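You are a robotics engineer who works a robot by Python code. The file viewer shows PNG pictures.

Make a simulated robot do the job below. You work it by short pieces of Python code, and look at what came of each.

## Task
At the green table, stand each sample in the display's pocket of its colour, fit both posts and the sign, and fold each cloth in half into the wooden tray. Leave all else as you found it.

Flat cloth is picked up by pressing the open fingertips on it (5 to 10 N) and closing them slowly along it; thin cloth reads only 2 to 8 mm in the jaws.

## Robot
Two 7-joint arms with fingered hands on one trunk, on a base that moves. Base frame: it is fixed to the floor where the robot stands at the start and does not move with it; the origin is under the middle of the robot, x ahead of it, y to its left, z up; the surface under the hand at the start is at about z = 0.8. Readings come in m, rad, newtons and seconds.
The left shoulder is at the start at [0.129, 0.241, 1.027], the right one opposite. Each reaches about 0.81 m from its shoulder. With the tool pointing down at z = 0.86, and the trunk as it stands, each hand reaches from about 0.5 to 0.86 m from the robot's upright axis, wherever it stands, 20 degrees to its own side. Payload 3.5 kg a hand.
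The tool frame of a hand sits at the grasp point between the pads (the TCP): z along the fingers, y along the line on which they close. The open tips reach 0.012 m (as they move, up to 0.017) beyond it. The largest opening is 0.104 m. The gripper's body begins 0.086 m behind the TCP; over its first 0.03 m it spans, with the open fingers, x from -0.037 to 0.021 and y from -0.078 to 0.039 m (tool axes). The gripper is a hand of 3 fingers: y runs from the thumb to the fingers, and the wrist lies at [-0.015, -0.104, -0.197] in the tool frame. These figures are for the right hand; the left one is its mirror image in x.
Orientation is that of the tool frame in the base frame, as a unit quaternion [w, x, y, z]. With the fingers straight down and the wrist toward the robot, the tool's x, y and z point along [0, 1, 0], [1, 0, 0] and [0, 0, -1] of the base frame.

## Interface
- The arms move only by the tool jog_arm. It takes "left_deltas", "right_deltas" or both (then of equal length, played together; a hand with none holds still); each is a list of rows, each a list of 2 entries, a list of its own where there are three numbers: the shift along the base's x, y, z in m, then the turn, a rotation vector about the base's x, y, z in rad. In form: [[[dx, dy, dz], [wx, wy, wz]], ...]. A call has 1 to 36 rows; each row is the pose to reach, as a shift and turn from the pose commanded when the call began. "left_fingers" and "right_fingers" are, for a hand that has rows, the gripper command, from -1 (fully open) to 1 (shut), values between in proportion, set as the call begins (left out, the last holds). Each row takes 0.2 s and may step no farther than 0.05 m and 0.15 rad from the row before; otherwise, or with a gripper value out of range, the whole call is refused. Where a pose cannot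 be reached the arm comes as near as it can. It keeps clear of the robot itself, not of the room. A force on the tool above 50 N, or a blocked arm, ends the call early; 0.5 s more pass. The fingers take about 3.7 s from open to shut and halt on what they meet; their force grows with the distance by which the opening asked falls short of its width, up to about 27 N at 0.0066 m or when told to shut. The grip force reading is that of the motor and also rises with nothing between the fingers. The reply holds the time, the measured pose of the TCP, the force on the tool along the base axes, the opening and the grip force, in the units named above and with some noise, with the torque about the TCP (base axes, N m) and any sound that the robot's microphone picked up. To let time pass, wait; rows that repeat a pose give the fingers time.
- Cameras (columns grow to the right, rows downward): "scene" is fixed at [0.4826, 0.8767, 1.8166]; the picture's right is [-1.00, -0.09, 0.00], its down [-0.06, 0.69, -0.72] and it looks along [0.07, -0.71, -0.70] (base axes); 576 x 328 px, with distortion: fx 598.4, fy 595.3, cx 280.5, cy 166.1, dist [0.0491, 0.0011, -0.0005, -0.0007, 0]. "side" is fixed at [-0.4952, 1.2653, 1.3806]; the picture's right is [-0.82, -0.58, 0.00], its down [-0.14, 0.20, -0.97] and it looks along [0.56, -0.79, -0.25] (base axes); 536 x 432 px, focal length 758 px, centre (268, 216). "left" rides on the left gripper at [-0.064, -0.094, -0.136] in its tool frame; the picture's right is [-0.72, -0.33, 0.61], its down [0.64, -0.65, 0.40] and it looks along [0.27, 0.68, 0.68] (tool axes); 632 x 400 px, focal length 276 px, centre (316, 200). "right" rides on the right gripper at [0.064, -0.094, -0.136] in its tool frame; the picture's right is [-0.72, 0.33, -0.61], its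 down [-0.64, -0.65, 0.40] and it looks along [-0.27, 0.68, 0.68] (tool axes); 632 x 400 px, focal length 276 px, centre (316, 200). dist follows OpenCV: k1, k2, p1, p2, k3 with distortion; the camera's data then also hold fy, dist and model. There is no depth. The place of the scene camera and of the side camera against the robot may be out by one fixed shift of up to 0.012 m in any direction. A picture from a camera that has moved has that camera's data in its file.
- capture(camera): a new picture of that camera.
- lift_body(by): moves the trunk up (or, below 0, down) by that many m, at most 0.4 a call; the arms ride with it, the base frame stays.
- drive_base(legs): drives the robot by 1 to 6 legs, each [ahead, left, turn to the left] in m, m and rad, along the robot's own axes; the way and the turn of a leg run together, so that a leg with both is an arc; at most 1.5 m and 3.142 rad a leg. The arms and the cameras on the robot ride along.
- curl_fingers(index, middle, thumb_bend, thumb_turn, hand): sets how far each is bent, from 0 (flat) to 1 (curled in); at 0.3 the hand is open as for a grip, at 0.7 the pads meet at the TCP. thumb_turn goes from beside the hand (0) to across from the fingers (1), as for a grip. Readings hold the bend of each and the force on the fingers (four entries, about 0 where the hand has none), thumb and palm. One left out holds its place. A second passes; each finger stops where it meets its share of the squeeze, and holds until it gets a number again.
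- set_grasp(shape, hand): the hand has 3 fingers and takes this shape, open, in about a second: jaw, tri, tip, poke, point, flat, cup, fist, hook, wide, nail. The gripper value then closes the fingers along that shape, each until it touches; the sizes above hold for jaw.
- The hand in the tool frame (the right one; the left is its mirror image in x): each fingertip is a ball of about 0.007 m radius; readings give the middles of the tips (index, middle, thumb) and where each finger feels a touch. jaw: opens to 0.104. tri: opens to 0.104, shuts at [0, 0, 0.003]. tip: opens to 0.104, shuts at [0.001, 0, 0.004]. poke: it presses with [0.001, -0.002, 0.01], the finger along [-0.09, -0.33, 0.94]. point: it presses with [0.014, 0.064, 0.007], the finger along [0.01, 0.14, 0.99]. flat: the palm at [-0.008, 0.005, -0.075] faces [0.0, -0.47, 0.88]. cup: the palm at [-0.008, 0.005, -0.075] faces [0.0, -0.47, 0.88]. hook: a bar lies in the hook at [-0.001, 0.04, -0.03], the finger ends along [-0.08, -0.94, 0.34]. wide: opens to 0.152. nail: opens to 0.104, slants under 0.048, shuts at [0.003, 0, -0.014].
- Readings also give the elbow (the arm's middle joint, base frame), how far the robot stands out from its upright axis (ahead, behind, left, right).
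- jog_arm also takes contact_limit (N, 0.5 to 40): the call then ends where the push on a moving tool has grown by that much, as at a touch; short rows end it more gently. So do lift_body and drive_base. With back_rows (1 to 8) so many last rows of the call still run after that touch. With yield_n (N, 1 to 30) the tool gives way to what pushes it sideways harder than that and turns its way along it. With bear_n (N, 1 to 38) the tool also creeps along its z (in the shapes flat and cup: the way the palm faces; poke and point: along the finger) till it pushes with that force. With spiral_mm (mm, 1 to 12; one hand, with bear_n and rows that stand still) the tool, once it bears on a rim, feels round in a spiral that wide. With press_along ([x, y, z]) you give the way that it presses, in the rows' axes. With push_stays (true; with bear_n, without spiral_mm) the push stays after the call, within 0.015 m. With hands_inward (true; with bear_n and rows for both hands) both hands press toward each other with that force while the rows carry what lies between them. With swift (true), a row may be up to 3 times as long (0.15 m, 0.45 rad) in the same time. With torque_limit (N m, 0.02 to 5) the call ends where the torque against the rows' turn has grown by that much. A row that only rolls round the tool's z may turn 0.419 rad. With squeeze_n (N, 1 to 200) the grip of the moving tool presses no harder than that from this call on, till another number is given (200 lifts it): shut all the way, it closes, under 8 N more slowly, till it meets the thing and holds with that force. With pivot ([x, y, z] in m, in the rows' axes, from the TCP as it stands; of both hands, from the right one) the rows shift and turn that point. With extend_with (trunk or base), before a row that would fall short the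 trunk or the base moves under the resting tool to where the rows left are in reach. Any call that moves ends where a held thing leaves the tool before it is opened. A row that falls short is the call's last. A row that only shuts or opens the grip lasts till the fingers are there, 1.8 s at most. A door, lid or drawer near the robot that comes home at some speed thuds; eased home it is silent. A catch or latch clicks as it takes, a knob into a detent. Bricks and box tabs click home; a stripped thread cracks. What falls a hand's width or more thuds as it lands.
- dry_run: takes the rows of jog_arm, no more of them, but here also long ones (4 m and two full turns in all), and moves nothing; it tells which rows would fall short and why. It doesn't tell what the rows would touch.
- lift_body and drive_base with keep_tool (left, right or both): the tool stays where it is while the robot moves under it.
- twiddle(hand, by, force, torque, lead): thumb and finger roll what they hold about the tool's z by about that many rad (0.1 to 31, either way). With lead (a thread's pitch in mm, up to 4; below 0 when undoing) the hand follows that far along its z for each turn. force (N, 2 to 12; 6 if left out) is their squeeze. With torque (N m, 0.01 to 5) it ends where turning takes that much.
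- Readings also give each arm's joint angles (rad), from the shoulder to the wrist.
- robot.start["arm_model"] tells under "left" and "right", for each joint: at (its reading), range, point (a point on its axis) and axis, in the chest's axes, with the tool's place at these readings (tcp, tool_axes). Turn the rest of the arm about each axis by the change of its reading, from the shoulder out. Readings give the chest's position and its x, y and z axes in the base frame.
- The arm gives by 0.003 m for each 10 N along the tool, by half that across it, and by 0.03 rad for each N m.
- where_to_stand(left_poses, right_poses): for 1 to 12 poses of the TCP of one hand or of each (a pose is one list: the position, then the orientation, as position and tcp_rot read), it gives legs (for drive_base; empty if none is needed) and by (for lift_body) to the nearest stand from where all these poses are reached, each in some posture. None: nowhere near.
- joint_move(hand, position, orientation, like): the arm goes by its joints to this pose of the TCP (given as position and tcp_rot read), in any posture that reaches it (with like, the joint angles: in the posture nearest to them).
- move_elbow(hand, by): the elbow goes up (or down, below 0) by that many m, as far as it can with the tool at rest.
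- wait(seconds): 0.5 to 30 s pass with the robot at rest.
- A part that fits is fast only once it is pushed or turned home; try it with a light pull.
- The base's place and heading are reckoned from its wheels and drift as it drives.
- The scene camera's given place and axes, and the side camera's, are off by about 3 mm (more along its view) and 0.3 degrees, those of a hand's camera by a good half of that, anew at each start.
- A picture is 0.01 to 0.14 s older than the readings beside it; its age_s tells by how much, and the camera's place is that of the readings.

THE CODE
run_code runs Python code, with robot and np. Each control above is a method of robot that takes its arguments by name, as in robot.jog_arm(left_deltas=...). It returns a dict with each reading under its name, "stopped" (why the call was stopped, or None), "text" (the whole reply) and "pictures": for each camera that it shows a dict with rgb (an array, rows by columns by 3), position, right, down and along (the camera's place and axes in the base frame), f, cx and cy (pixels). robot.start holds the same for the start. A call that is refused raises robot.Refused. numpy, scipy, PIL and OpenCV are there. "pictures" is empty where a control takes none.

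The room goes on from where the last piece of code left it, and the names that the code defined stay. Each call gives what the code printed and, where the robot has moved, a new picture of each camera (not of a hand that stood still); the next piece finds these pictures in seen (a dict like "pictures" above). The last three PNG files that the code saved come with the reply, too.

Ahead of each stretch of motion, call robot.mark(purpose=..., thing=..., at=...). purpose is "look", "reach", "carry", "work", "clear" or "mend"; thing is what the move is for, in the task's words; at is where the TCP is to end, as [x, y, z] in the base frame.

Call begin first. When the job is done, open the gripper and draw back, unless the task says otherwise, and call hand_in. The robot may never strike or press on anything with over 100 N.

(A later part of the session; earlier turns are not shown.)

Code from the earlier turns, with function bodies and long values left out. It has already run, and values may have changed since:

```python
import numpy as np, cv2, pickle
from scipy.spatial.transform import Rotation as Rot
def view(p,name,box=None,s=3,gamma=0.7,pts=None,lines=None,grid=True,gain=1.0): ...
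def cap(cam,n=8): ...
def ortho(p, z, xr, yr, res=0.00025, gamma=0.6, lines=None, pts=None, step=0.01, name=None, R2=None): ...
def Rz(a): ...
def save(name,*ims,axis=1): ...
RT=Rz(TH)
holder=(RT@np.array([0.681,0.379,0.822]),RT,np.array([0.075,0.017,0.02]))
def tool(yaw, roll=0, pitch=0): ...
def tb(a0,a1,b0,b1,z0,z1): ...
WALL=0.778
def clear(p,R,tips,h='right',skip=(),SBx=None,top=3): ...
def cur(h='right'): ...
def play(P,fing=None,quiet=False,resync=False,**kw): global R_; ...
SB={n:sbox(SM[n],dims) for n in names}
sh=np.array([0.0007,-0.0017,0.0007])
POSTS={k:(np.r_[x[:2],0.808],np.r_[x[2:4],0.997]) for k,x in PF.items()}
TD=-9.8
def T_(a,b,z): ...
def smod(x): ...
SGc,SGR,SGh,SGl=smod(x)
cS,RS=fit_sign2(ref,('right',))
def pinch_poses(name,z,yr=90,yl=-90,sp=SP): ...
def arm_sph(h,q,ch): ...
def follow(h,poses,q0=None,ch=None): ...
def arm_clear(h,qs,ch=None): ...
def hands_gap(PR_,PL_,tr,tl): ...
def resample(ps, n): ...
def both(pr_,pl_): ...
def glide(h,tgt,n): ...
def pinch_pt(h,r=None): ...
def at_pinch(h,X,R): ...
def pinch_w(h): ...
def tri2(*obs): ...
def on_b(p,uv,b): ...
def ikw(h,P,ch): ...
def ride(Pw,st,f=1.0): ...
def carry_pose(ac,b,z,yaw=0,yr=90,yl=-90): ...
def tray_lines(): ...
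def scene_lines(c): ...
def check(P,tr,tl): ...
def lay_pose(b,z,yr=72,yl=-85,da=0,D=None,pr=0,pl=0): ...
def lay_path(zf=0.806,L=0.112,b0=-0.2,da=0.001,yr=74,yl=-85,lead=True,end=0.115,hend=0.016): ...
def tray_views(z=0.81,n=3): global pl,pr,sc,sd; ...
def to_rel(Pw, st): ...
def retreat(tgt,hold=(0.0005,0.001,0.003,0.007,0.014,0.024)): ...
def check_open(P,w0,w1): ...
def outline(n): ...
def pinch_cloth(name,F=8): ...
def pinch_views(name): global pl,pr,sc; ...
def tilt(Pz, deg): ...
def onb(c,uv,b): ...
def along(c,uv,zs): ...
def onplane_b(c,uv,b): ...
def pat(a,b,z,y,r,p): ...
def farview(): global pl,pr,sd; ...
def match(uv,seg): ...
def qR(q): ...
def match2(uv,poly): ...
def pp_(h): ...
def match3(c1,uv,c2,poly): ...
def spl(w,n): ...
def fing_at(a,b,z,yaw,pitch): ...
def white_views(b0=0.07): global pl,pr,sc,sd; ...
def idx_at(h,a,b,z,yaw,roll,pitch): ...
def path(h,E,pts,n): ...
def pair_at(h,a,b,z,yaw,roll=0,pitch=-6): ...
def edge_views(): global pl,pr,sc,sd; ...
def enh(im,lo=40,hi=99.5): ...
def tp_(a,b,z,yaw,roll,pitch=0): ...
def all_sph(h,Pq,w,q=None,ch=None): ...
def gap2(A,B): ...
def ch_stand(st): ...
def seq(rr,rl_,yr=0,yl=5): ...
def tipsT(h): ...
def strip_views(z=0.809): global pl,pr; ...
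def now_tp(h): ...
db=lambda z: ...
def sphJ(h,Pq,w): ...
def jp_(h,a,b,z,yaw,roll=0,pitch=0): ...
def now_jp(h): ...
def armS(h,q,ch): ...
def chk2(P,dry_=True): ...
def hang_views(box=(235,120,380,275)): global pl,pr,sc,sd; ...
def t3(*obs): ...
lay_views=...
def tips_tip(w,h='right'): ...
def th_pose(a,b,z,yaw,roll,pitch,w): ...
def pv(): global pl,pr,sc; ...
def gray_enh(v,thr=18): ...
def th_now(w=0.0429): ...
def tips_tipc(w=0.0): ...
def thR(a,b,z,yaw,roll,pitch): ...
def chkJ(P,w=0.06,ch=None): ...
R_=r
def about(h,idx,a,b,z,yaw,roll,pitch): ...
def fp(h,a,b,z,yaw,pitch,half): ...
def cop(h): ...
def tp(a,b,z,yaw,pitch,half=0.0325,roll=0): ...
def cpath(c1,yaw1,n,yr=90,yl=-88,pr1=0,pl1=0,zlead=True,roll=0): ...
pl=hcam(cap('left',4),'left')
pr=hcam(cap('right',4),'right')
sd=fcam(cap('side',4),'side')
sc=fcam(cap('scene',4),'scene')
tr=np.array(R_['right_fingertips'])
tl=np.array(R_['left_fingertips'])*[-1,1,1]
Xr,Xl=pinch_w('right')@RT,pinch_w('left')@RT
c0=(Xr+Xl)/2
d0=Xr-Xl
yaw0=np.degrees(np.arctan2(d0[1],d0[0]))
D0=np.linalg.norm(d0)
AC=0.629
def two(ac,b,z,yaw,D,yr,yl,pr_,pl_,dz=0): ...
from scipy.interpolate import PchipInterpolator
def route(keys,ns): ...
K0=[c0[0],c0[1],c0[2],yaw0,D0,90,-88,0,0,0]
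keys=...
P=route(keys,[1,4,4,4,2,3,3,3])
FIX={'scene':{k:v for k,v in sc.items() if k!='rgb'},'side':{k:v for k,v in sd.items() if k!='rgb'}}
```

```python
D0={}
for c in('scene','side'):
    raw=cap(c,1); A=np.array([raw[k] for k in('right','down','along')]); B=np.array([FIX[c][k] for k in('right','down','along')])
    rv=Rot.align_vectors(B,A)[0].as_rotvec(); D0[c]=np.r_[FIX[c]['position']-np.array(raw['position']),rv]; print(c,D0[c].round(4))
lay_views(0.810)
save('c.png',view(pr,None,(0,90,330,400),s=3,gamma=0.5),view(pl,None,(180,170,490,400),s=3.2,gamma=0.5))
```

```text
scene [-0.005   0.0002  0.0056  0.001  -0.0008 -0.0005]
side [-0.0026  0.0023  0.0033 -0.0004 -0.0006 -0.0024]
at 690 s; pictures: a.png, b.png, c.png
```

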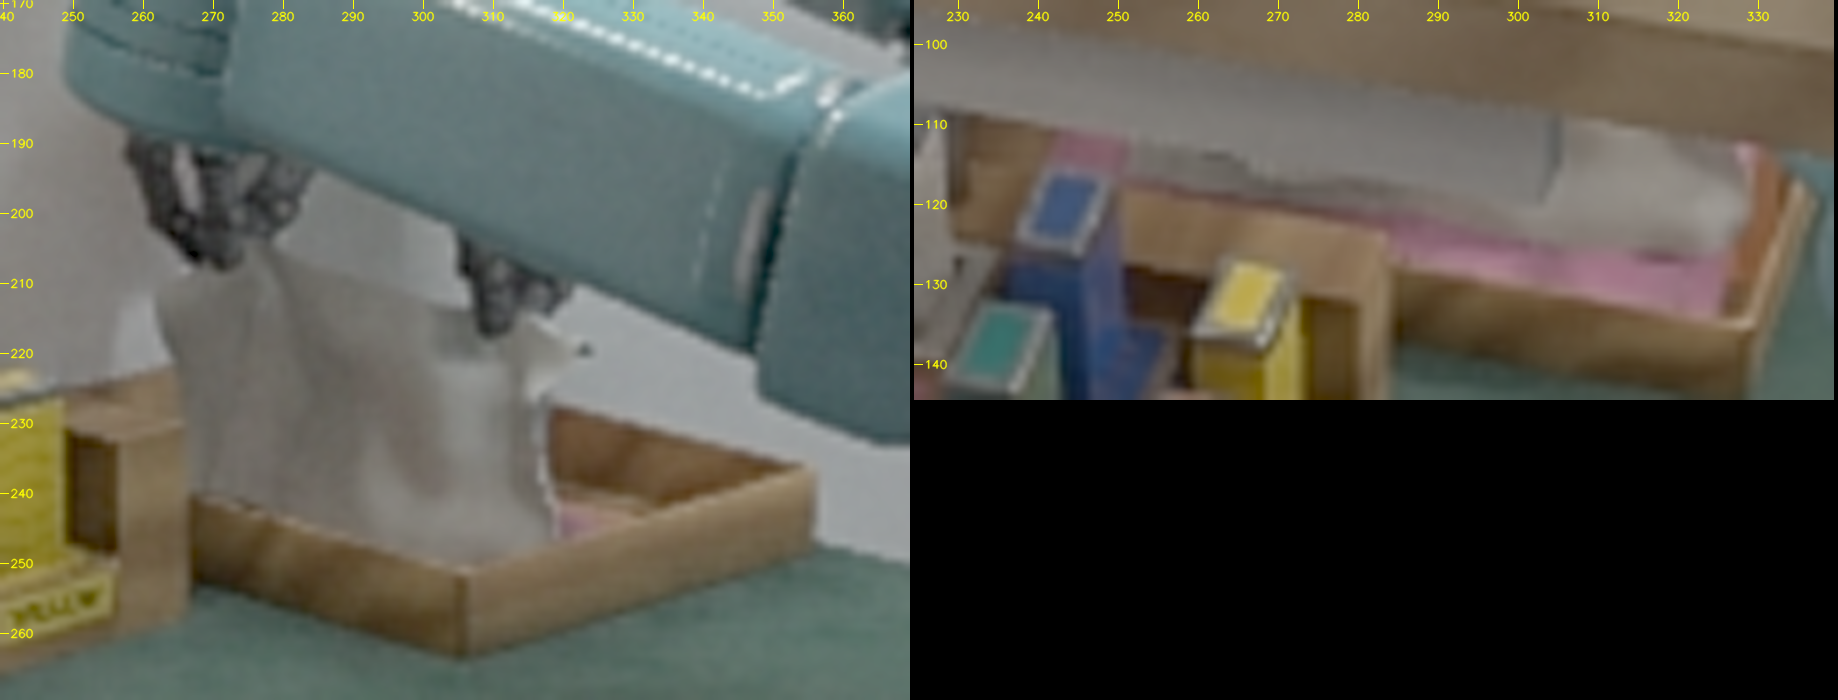

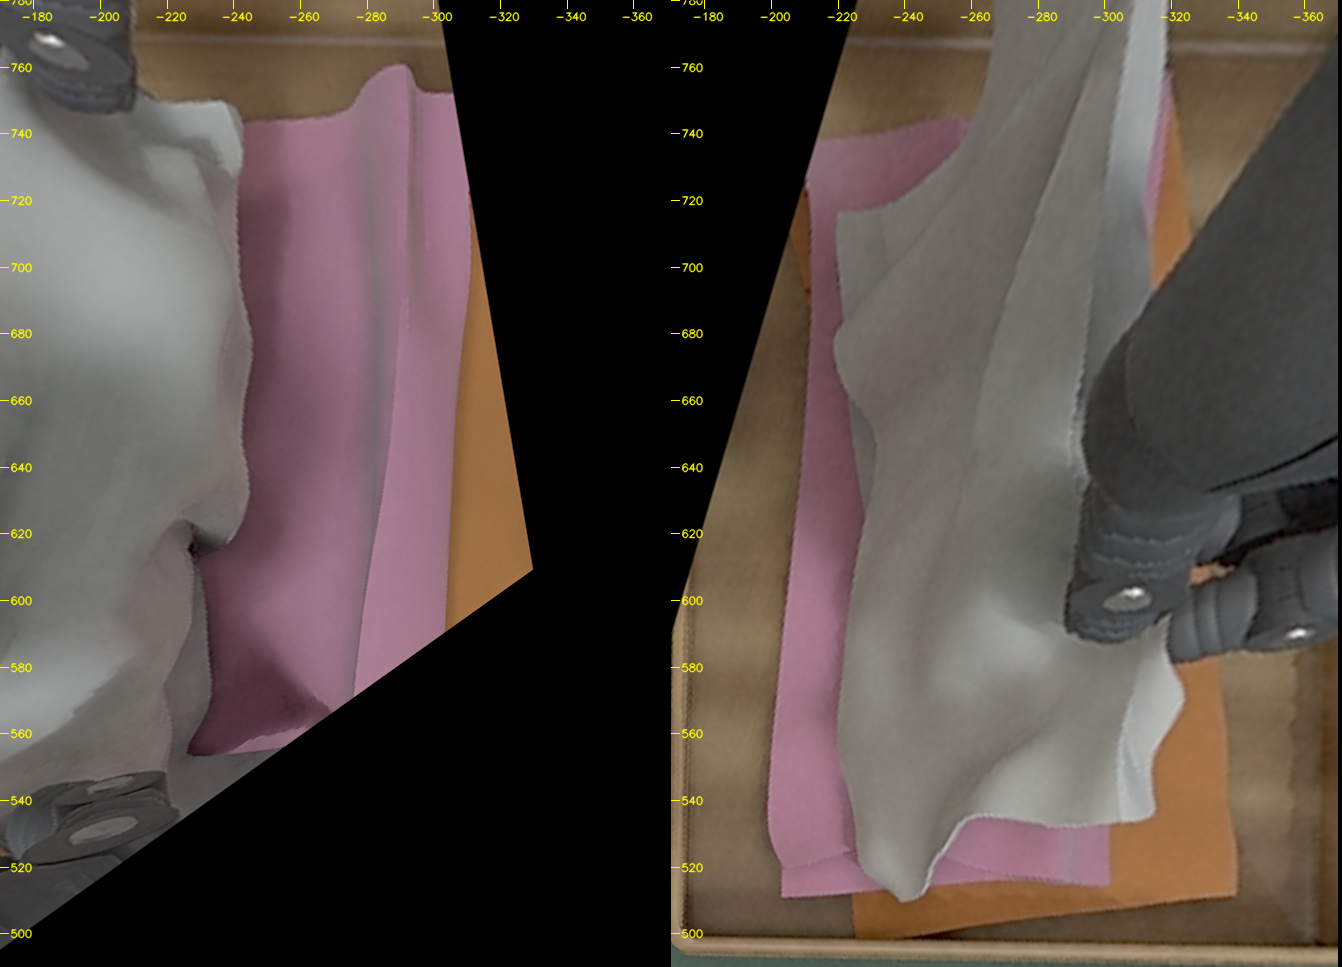

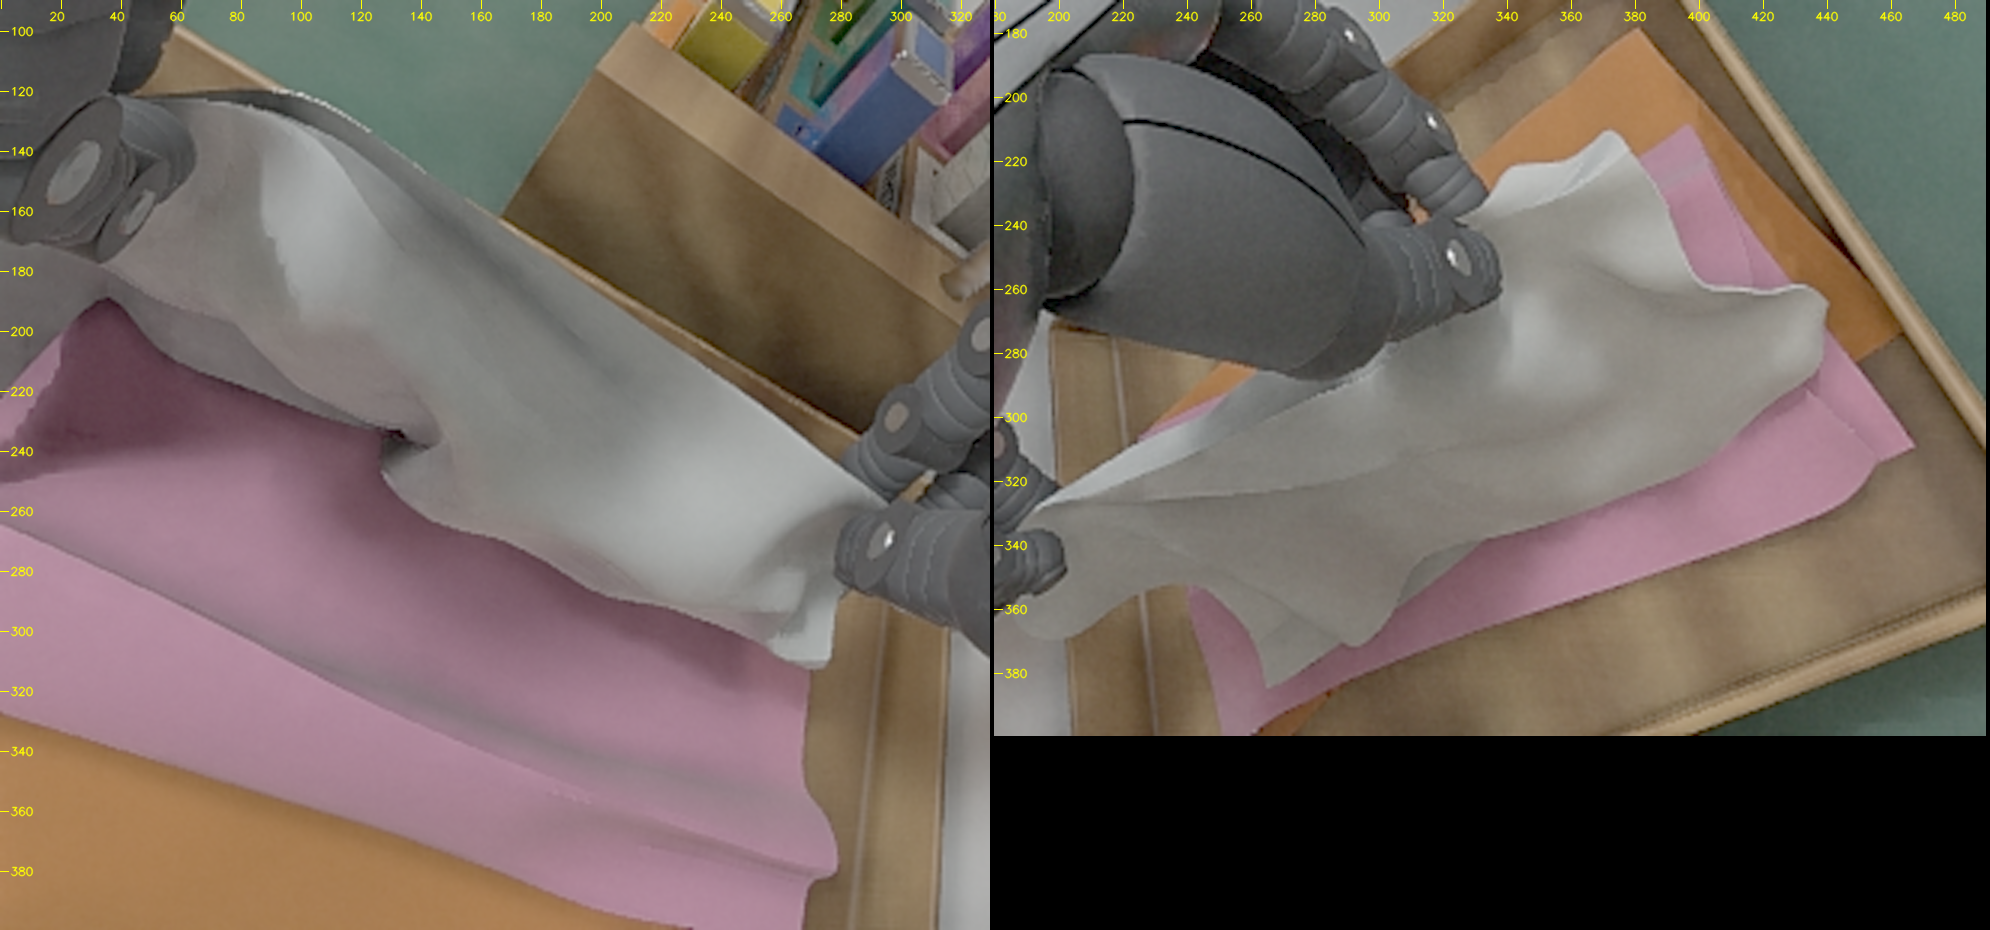

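```python
def two2(ar,br,zr,al,bl,zl,yr,yl,pr_,pl_,rl=0):
    return {'right':at_pinch('right',T_(ar,br,zr),tool(TD+yr,0,pr_)),'left':at_pinch('left',T_(al,bl,zl),tool(TD+yl,rl,pl_))}
def route2(keys,ns):
    keys=np.array(keys,float); tt=np.r_[0,np.cumsum(ns)]; f=PchipInterpolator(tt,keys)
    L=[two2(*f(i)) for i in range(1,tt[-1]+1)]
    print('spacing',[round(np.linalg.norm(f(i)[:3]-f(i)[3:6])*1000) for i in range(0,tt[-1]+1,2)])
    return {h:[x[h] for x in L] for h in('right','left')}
keys=[[0.701,-0.260,0.901,0.557,-0.260,0.901,78,-85,13,-6,0],
      [0.700,-0.255,0.904,0.556,-0.253,0.906,78.5,-86,13,-6,0],
      [0.692,-0.230,0.906,0.550,-0.218,0.912,82,-92,14,-6,0],
      [0.686,-0.220,0.903,0.545,-0.200,0.906,85,-96,15,-6,0],
      [0.686,-0.220,0.899,0.545,-0.201,0.890,85,-96,15,-6,0],
      [0.687,-0.223,0.896,0.546,-0.207,0.882,85,-96,15,-6,0]]
P=route2(keys,[1,3,3,3,2]); check(P,tr,tl)
```

```text
spacing [144, 144, 143, 142, 142, 143, 143]
Traceback (most recent call last):
  File "code139", line 14, in check
    print(len(P['right']),'right',path_clear(P['right'],tr,skip=('table',)),'left',path_clear(P['left'],tl,'left',skip=('table',)),'gap',round(min(hands_gap(a,b,tr,tl*[-1,1,1]) for a,b in zip(P['right'],P['left'])),3))
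                                  ~~~~~~~~~~^^^^^^^^^^^^^^^^^^^^^^^^^^^^^^^
  File "code18", line 25, in path_clear
    return min((clear(p,R,tips,h,skip,top=1)[0],i) for i,(p,R) in enumerate(poses))
  File "code18", line 25, in <genexpr>
    return min((clear(p,R,tips,h,skip,top=1)[0],i) for i,(p,R) in enumerate(poses))
                ~~~~~^^^^^^^^^^^^^^^^^^^^^^^
  File "code16", line 69, in clear
    d=sd_box(X,b)-s[:,3]; i=d.argmin(); out.append((round(float(d[i])*1000,1),n,lab[i]))
      ~~~~~~^^^^^
ValueError: too many values to unpack (expected 3)
at 690 s; pictures: none, as the robot has not moved
```

```python
import linecache,re
ks=[k for k in linecache.cache if re.fullmatch(r'code\d+',k)]
print(len(ks))
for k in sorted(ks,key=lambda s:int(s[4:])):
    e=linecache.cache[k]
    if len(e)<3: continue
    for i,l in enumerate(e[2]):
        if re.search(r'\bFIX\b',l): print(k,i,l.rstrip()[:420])
print(list(SB.items())[:1]); print(list(SB), POSTS)
```

```text
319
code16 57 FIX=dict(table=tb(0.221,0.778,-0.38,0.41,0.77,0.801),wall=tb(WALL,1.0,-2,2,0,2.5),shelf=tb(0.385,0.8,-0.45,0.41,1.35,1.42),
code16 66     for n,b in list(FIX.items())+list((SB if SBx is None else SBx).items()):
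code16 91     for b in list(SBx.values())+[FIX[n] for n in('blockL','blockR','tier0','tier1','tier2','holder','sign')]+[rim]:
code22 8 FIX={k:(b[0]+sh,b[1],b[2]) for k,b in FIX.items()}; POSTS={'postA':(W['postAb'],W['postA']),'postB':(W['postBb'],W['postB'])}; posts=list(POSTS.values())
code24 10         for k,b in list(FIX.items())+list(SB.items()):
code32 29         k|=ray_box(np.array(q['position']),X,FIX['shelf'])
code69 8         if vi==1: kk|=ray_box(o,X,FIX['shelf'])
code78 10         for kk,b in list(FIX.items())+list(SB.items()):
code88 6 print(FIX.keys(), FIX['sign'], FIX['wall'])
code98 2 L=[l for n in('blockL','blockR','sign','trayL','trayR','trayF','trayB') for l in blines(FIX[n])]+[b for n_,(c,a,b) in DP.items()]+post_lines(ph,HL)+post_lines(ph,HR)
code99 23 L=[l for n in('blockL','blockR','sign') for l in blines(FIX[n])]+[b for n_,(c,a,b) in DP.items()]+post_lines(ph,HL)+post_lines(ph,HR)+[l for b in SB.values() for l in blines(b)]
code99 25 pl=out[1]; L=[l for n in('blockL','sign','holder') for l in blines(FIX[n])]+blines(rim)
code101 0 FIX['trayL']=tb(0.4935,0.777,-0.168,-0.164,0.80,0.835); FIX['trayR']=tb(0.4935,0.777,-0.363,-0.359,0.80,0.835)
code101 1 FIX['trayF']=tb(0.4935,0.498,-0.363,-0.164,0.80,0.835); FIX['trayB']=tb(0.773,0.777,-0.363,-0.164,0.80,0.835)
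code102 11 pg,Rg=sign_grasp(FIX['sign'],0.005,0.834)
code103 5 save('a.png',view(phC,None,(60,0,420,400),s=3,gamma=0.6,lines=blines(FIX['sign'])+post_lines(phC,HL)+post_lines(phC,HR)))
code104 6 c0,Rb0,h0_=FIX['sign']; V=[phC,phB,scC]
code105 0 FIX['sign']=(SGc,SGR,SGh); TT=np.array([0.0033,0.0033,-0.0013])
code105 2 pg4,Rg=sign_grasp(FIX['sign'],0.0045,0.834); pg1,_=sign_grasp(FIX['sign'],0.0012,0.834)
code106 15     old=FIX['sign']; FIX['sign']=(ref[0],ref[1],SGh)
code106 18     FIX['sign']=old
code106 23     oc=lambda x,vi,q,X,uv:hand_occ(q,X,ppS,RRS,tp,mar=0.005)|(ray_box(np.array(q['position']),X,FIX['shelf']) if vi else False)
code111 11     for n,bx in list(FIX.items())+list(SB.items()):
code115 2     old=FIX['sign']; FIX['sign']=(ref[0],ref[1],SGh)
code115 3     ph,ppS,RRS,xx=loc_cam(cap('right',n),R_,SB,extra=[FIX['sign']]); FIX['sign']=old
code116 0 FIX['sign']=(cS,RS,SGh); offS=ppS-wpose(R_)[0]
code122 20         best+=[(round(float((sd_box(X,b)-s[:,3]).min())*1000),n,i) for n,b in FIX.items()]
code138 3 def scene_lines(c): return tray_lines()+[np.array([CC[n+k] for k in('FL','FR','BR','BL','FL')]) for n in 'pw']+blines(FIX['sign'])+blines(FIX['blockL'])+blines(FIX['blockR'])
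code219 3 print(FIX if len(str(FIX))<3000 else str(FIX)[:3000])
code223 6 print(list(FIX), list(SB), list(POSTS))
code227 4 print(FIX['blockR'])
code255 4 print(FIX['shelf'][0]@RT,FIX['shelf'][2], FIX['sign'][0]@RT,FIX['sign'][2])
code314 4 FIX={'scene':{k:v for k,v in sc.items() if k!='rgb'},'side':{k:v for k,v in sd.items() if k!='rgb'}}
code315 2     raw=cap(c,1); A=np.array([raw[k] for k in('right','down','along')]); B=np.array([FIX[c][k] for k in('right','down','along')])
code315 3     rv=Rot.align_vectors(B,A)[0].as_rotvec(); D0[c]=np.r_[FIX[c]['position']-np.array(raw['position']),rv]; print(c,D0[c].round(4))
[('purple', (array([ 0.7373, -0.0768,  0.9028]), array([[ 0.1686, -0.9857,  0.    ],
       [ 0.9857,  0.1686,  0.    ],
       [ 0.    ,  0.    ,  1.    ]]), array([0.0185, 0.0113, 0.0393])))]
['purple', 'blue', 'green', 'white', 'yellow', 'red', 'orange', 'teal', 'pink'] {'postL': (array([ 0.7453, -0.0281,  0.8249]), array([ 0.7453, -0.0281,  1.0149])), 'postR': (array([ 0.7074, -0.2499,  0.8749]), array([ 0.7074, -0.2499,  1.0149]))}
at 690 s; pictures: none, as the robot has not moved
```

```python
FIX=dict(table=tb(0.221,0.778,-0.38,0.41,0.77,0.801),wall=tb(WALL,1.0,-2,2,0,2.5),shelf=tb(0.385,0.8,-0.45,0.41,1.35,1.42),
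  blockL=tb(0.604,0.765,0.083,0.117,0.8,0.874),blockR=tb(0.604,0.765,-0.1415,-0.107,0.8,0.874),
  tier0=tb(0.604,0.658,-0.107,0.083,0.8,0.830),tier1=tb(0.658,0.712,-0.107,0.083,0.8,0.852),tier2=tb(0.712,0.765,-0.107,0.083,0.8,0.874),holder=holder)
FIX={k:(b[0]+sh,b[1],b[2]) for k,b in FIX.items()}
FIX['sign']=(cS,RS,SGh)
FIX['trayL']=tb(0.492,0.777,-0.176,-0.168,0.80,0.835); FIX['trayR']=tb(0.492,0.777,-0.371,-0.363,0.80,0.835)
FIX['trayF']=tb(0.492,0.498,-0.371,-0.168,0.80,0.835); FIX['trayB']=tb(0.770,0.777,-0.371,-0.168,0.80,0.835)
print(clear(*cur('right'),tr,'right',skip=('table',)),clear(*cur('left'),tl,'left',skip=('table',)))
P=route2(keys,[1,3,3,3,2]); check(P,tr,tl)
```

```text
[(44.8, 'wall', 'flange'), (81.5, 'trayB', 'middle2'), (87.5, 'sign', 'middle0')] [(72.6, 'trayF', 'middle2'), (96.7, 'trayL', 'thumb2'), (101.1, 'trayR', 'index1')]
spacing [144, 144, 143, 142, 142, 143, 143]
12 right ((42.7, 'wall', 'flange'), 11) left ((48.5, 'trayL', 'thumb2'), 11) gap 0.066
right 0.0001 [ 1.62  0.37 -0.85  1.07  1.67 -1.32 -0.79] (34, 'wall', 0)
left 0.0001 [ 2.03  0.21 -1.58  1.32  2.07 -1.22 -0.77] (111, 'sign', 11)
every row is in reach
at 690 s; pictures: scene, side
```

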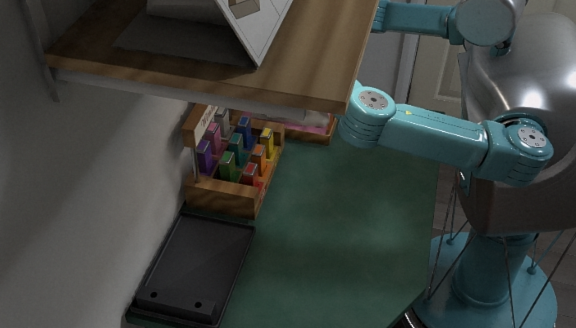

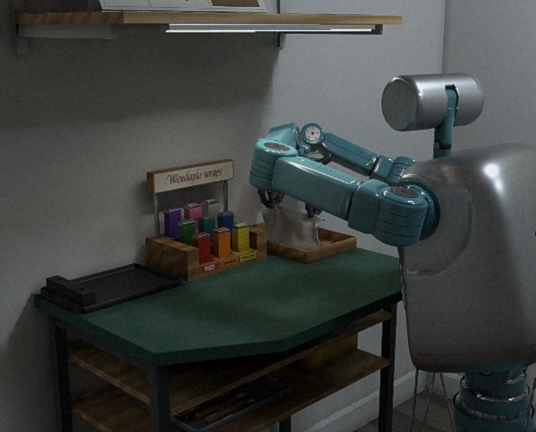

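```python
robot.mark(purpose='work',thing='white cloth',at=P['right'][-1][0].round(3).tolist())
play(P)
print(pinch_w('right')@RT,pinch_w('left')@RT)
def wviews(z=0.810):
    lay_views(z)
    save('b.png',*[ortho(c,z,(0.49,0.78),(-0.35,-0.15),res=0.0003,R2=RT,step=0.02) for c in(pr,pl)])
    save('c.png',view(pr,None,(0,90,330,400),s=3,gamma=0.5),view(pl,None,(180,170,490,400),s=3.2,gamma=0.5))
wviews()
```

```text
right err mm [ 0.1 -1.  -0. ] deg [-0.25  0.19 -0.36]
left err mm [ 0.3 -0.4  0.2] deg [ 0.09 -0.33 -0.1 ]
t 693.0 stopped None
right p [0.6392, -0.3373, 0.9011] F [-0.9, 0.5, -0.2] M [-0.03, -0.11, -0.1] w 0.0 gf 14.9 bend [0.71, 0.72, 0.63, 1.0] ff [0.0, 0.0, 0.1, 0.0, 0.0, 0.0]
left p [0.5023, -0.2977, 0.885] F [-0.3, 0.0, 0.5] M [0.0, -0.06, 0.05] w 0.0045 gf 14.9 bend [0.66, 0.68, 0.7, 1.0] ff [0.0, 0.1, 0.0, 0.0, 0.1, 0.1]
left joints allow a turn about the tool's z of: [0.873, -3.142] | right joints allow a turn about the tool's z of: [1.396, -0.349]
[ 0.687 -0.223  0.896] [ 0.546 -0.207  0.882]
at 694 s; pictures: scene, right, left, side, a.png, b.png, c.png
```

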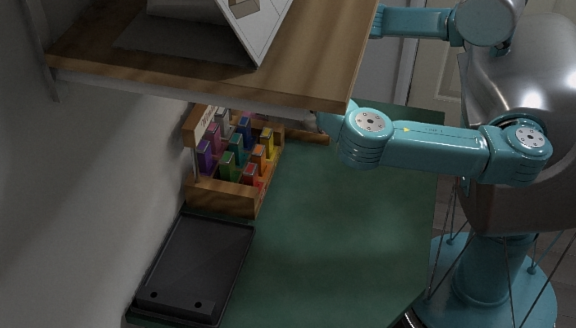

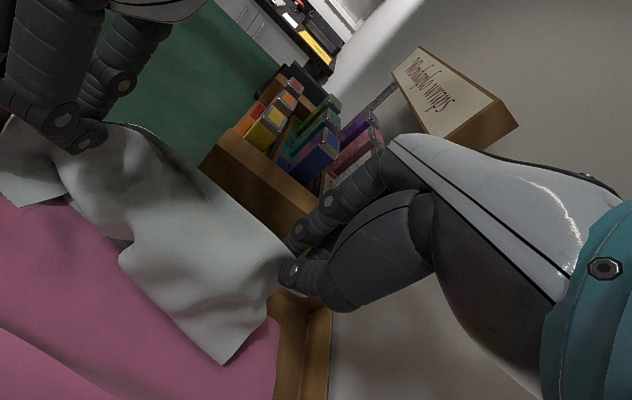

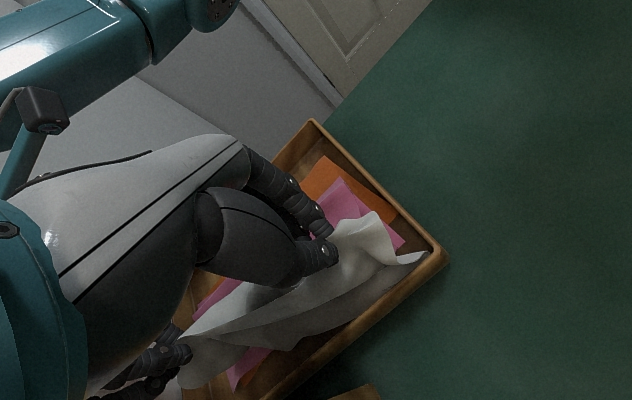

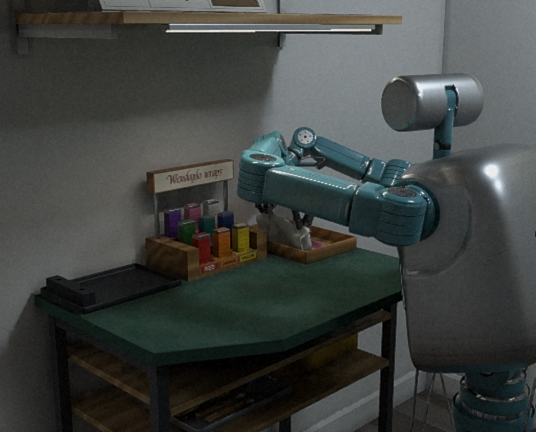

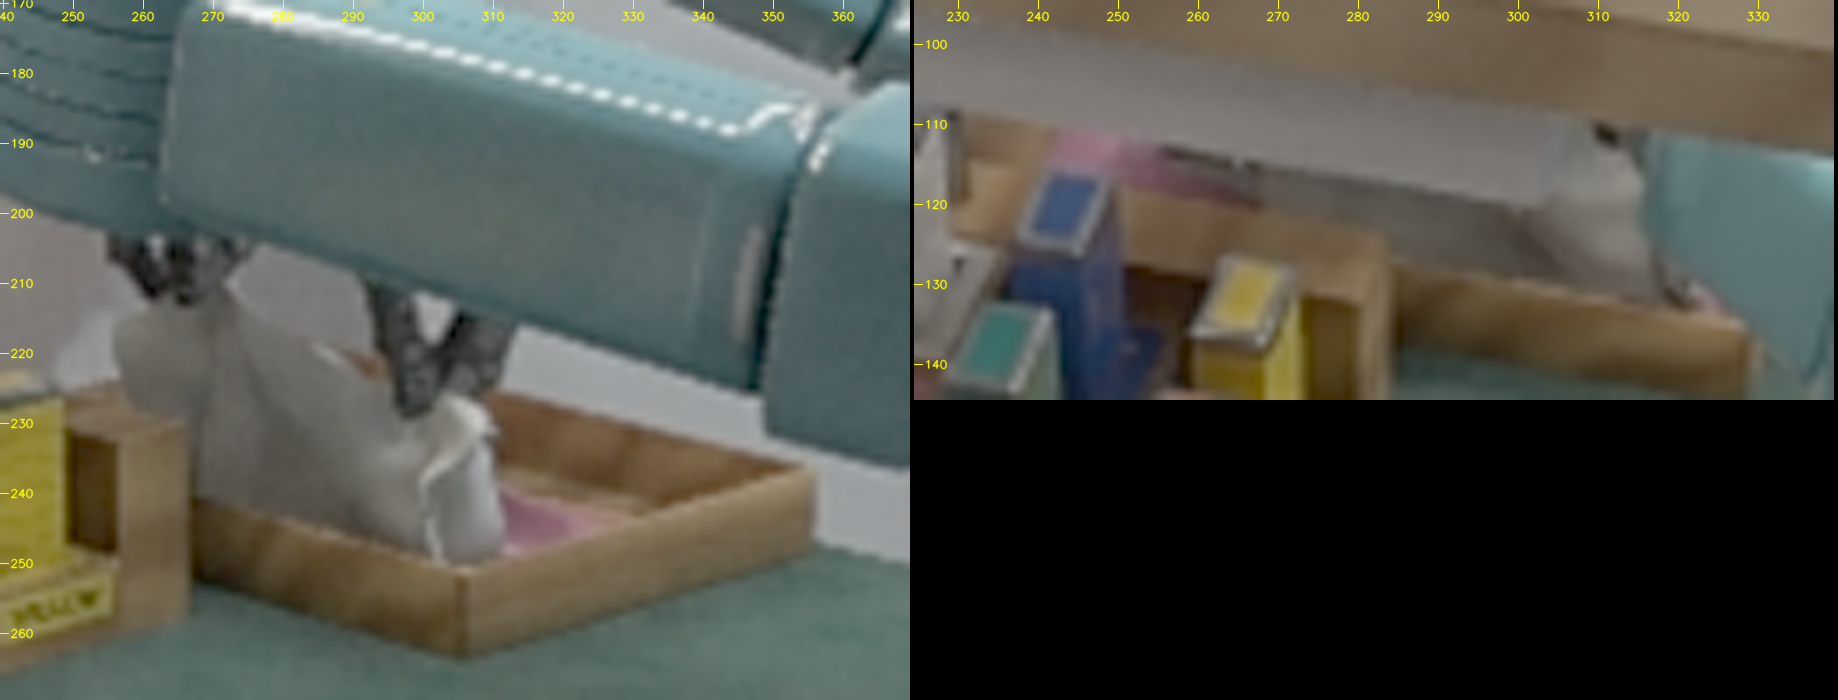

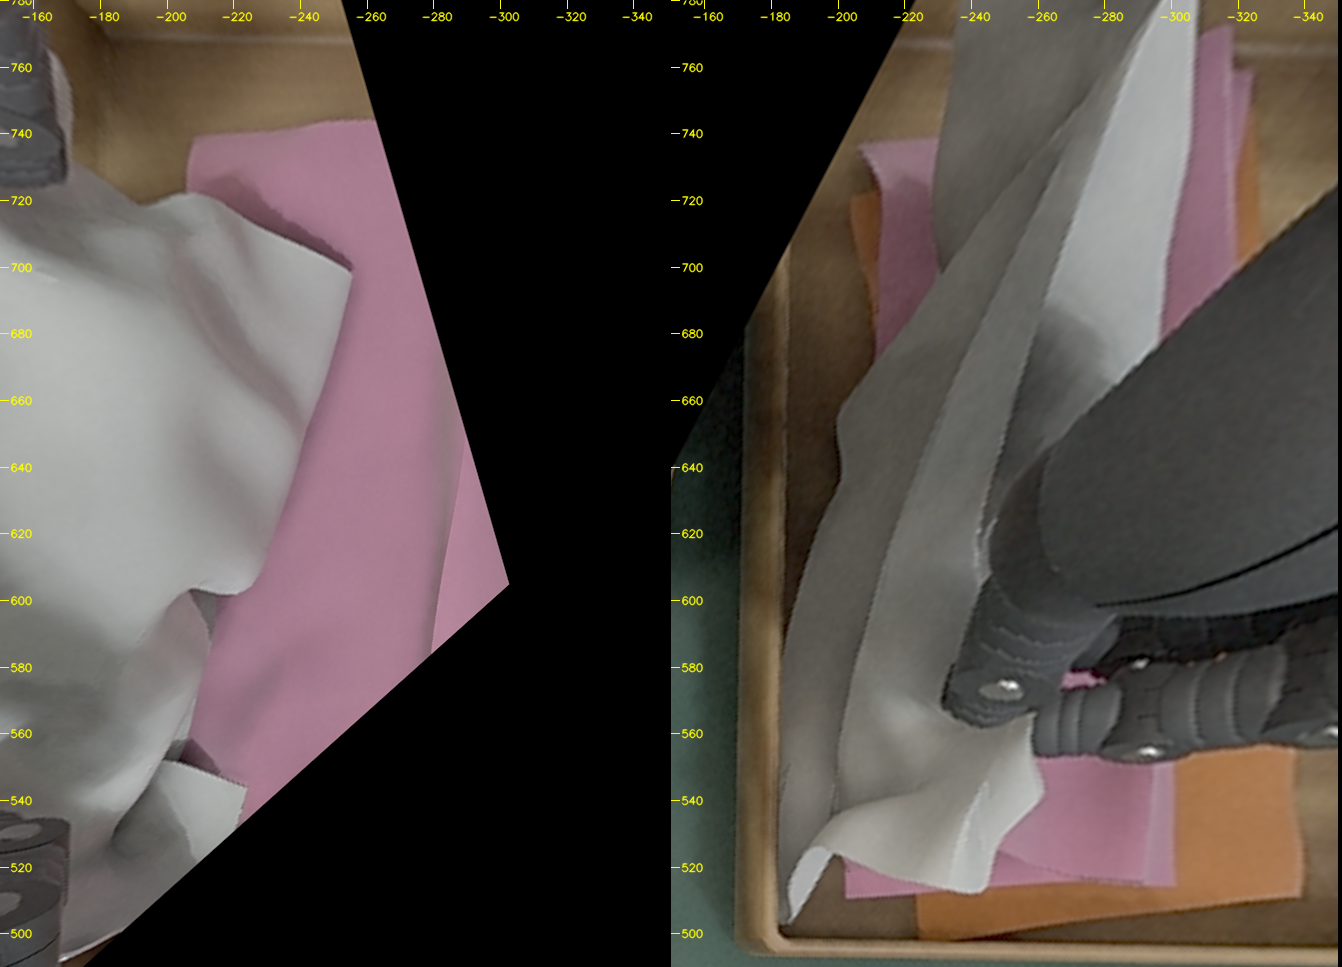

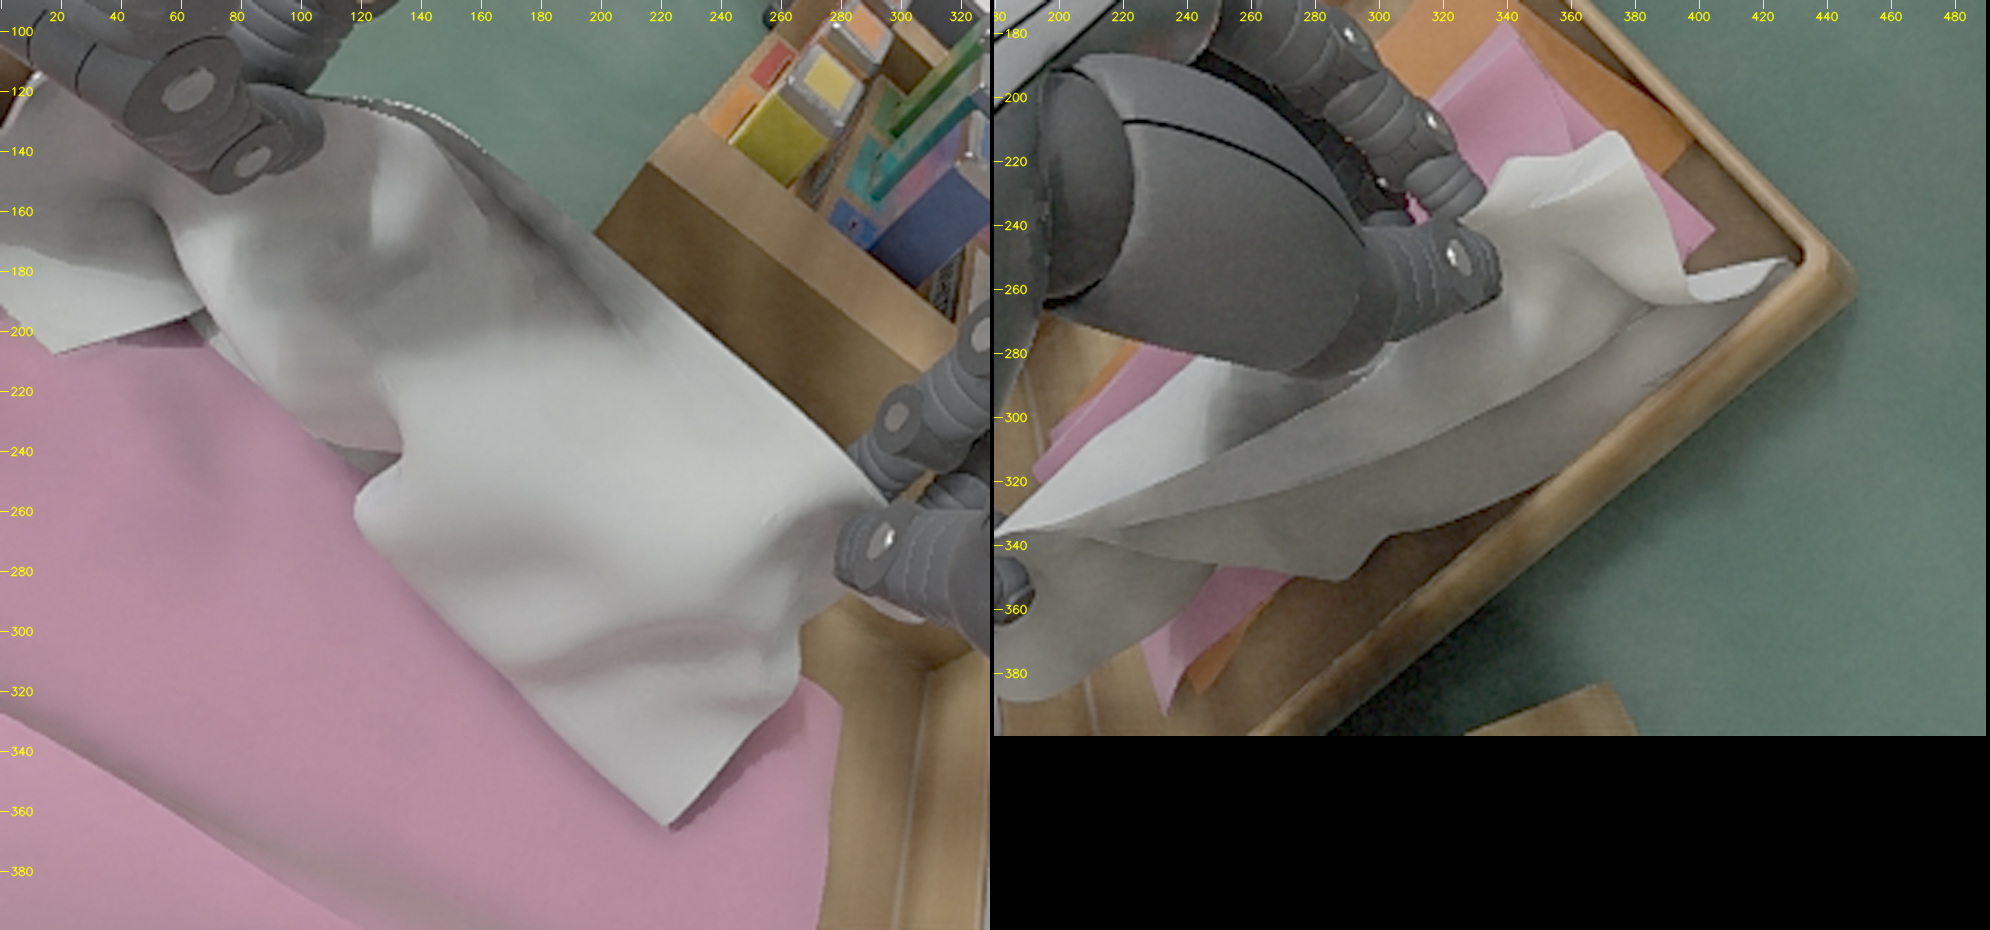

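```python
keys=[[0.687,-0.223,0.896,0.546,-0.207,0.882,85,-96,15,-6,0],
      [0.687,-0.220,0.899,0.546,-0.206,0.884,85,-96,15,-6,0],
      [0.688,-0.200,0.915,0.548,-0.195,0.893,85,-96,18,-6,0],
      [0.689,-0.184,0.923,0.550,-0.187,0.897,85,-96,20,-6,0],
      [0.689,-0.181,0.924,0.550,-0.186,0.897,85,-96,20,-6,0]]
P=route2(keys,[1,3,3,1]); check(P,tr,tl)
print(clear(*P['right'][-1],tr,'right',skip=('table',)),clear(*P['left'][-1],tl,'left',skip=('table',)))
```

```text
spacing [143, 142, 142, 141, 142]
8 right ((21.9, 'sign', 'middle0'), 7) left ((49.7, 'trayL', 'middle2'), 0) gap 0.073
right 0.0001 [ 1.66  0.28 -0.82  1.01  1.67 -1.27 -0.78] (35, 'wall', 4)
left 0.0 [ 2.05  0.25 -1.56  1.31  2.1  -1.27 -0.8 ] (108, 'sign', 6)
every row is in reach
[(21.9, 'sign', 'middle0'), (31.9, 'postR', 'middle0'), (42.0, 'wall', 'flange')] [(53.8, 'trayL', 'middle2'), (62.6, 'blockR', 'thumb2'), (64.8, 'trayF', 'middle2')]
at 694 s; pictures: scene, side
```

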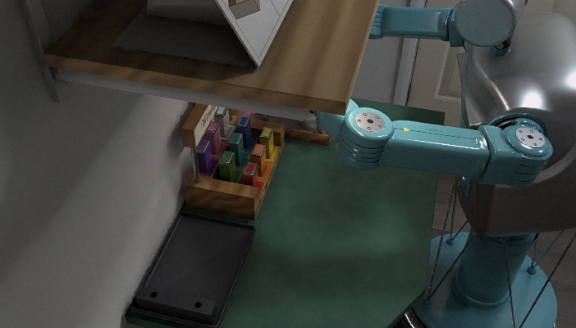

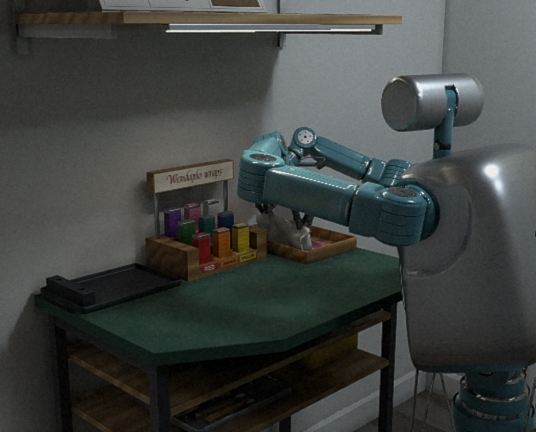

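```python
robot.mark(purpose='mend',thing='white cloth',at=P['right'][-1][0].round(3).tolist())
play(P)
print(pinch_w('right')@RT,pinch_w('left')@RT)
wviews()
```

```text
right err mm [ 0.4 -0.4 -0.1] deg [-0.14 -0.1  -0.28]
left err mm [ 0.3 -0.2  0. ] deg [-0.02 -0.31 -0.1 ]
t 696.0 stopped None
right p [0.6486, -0.2961, 0.9296] F [-0.9, -1.1, -0.1] M [0.13, -0.13, -0.11] w 0.0 gf 15.0 bend [0.71, 0.72, 0.63, 1.0] ff [0.1, 0.0, 0.0, 0.0, 0.0, 0.0]
left p [0.5098, -0.2775, 0.8998] F [-0.6, -0.6, 0.3] M [0.07, -0.1, 0.02] w 0.0045 gf 15.1 bend [0.66, 0.68, 0.7, 1.0] ff [0.0, 0.0, 0.0, 0.1, 0.1, 0.0]
left joints allow a turn about the tool's z of: [0.873, -3.316] | right joints allow a turn about the tool's z of: [1.396, -0.349]
[ 0.689 -0.181  0.924] [ 0.55  -0.186  0.897]
at 696 s; pictures: scene, right, left, side, a.png, b.png, c.png
```

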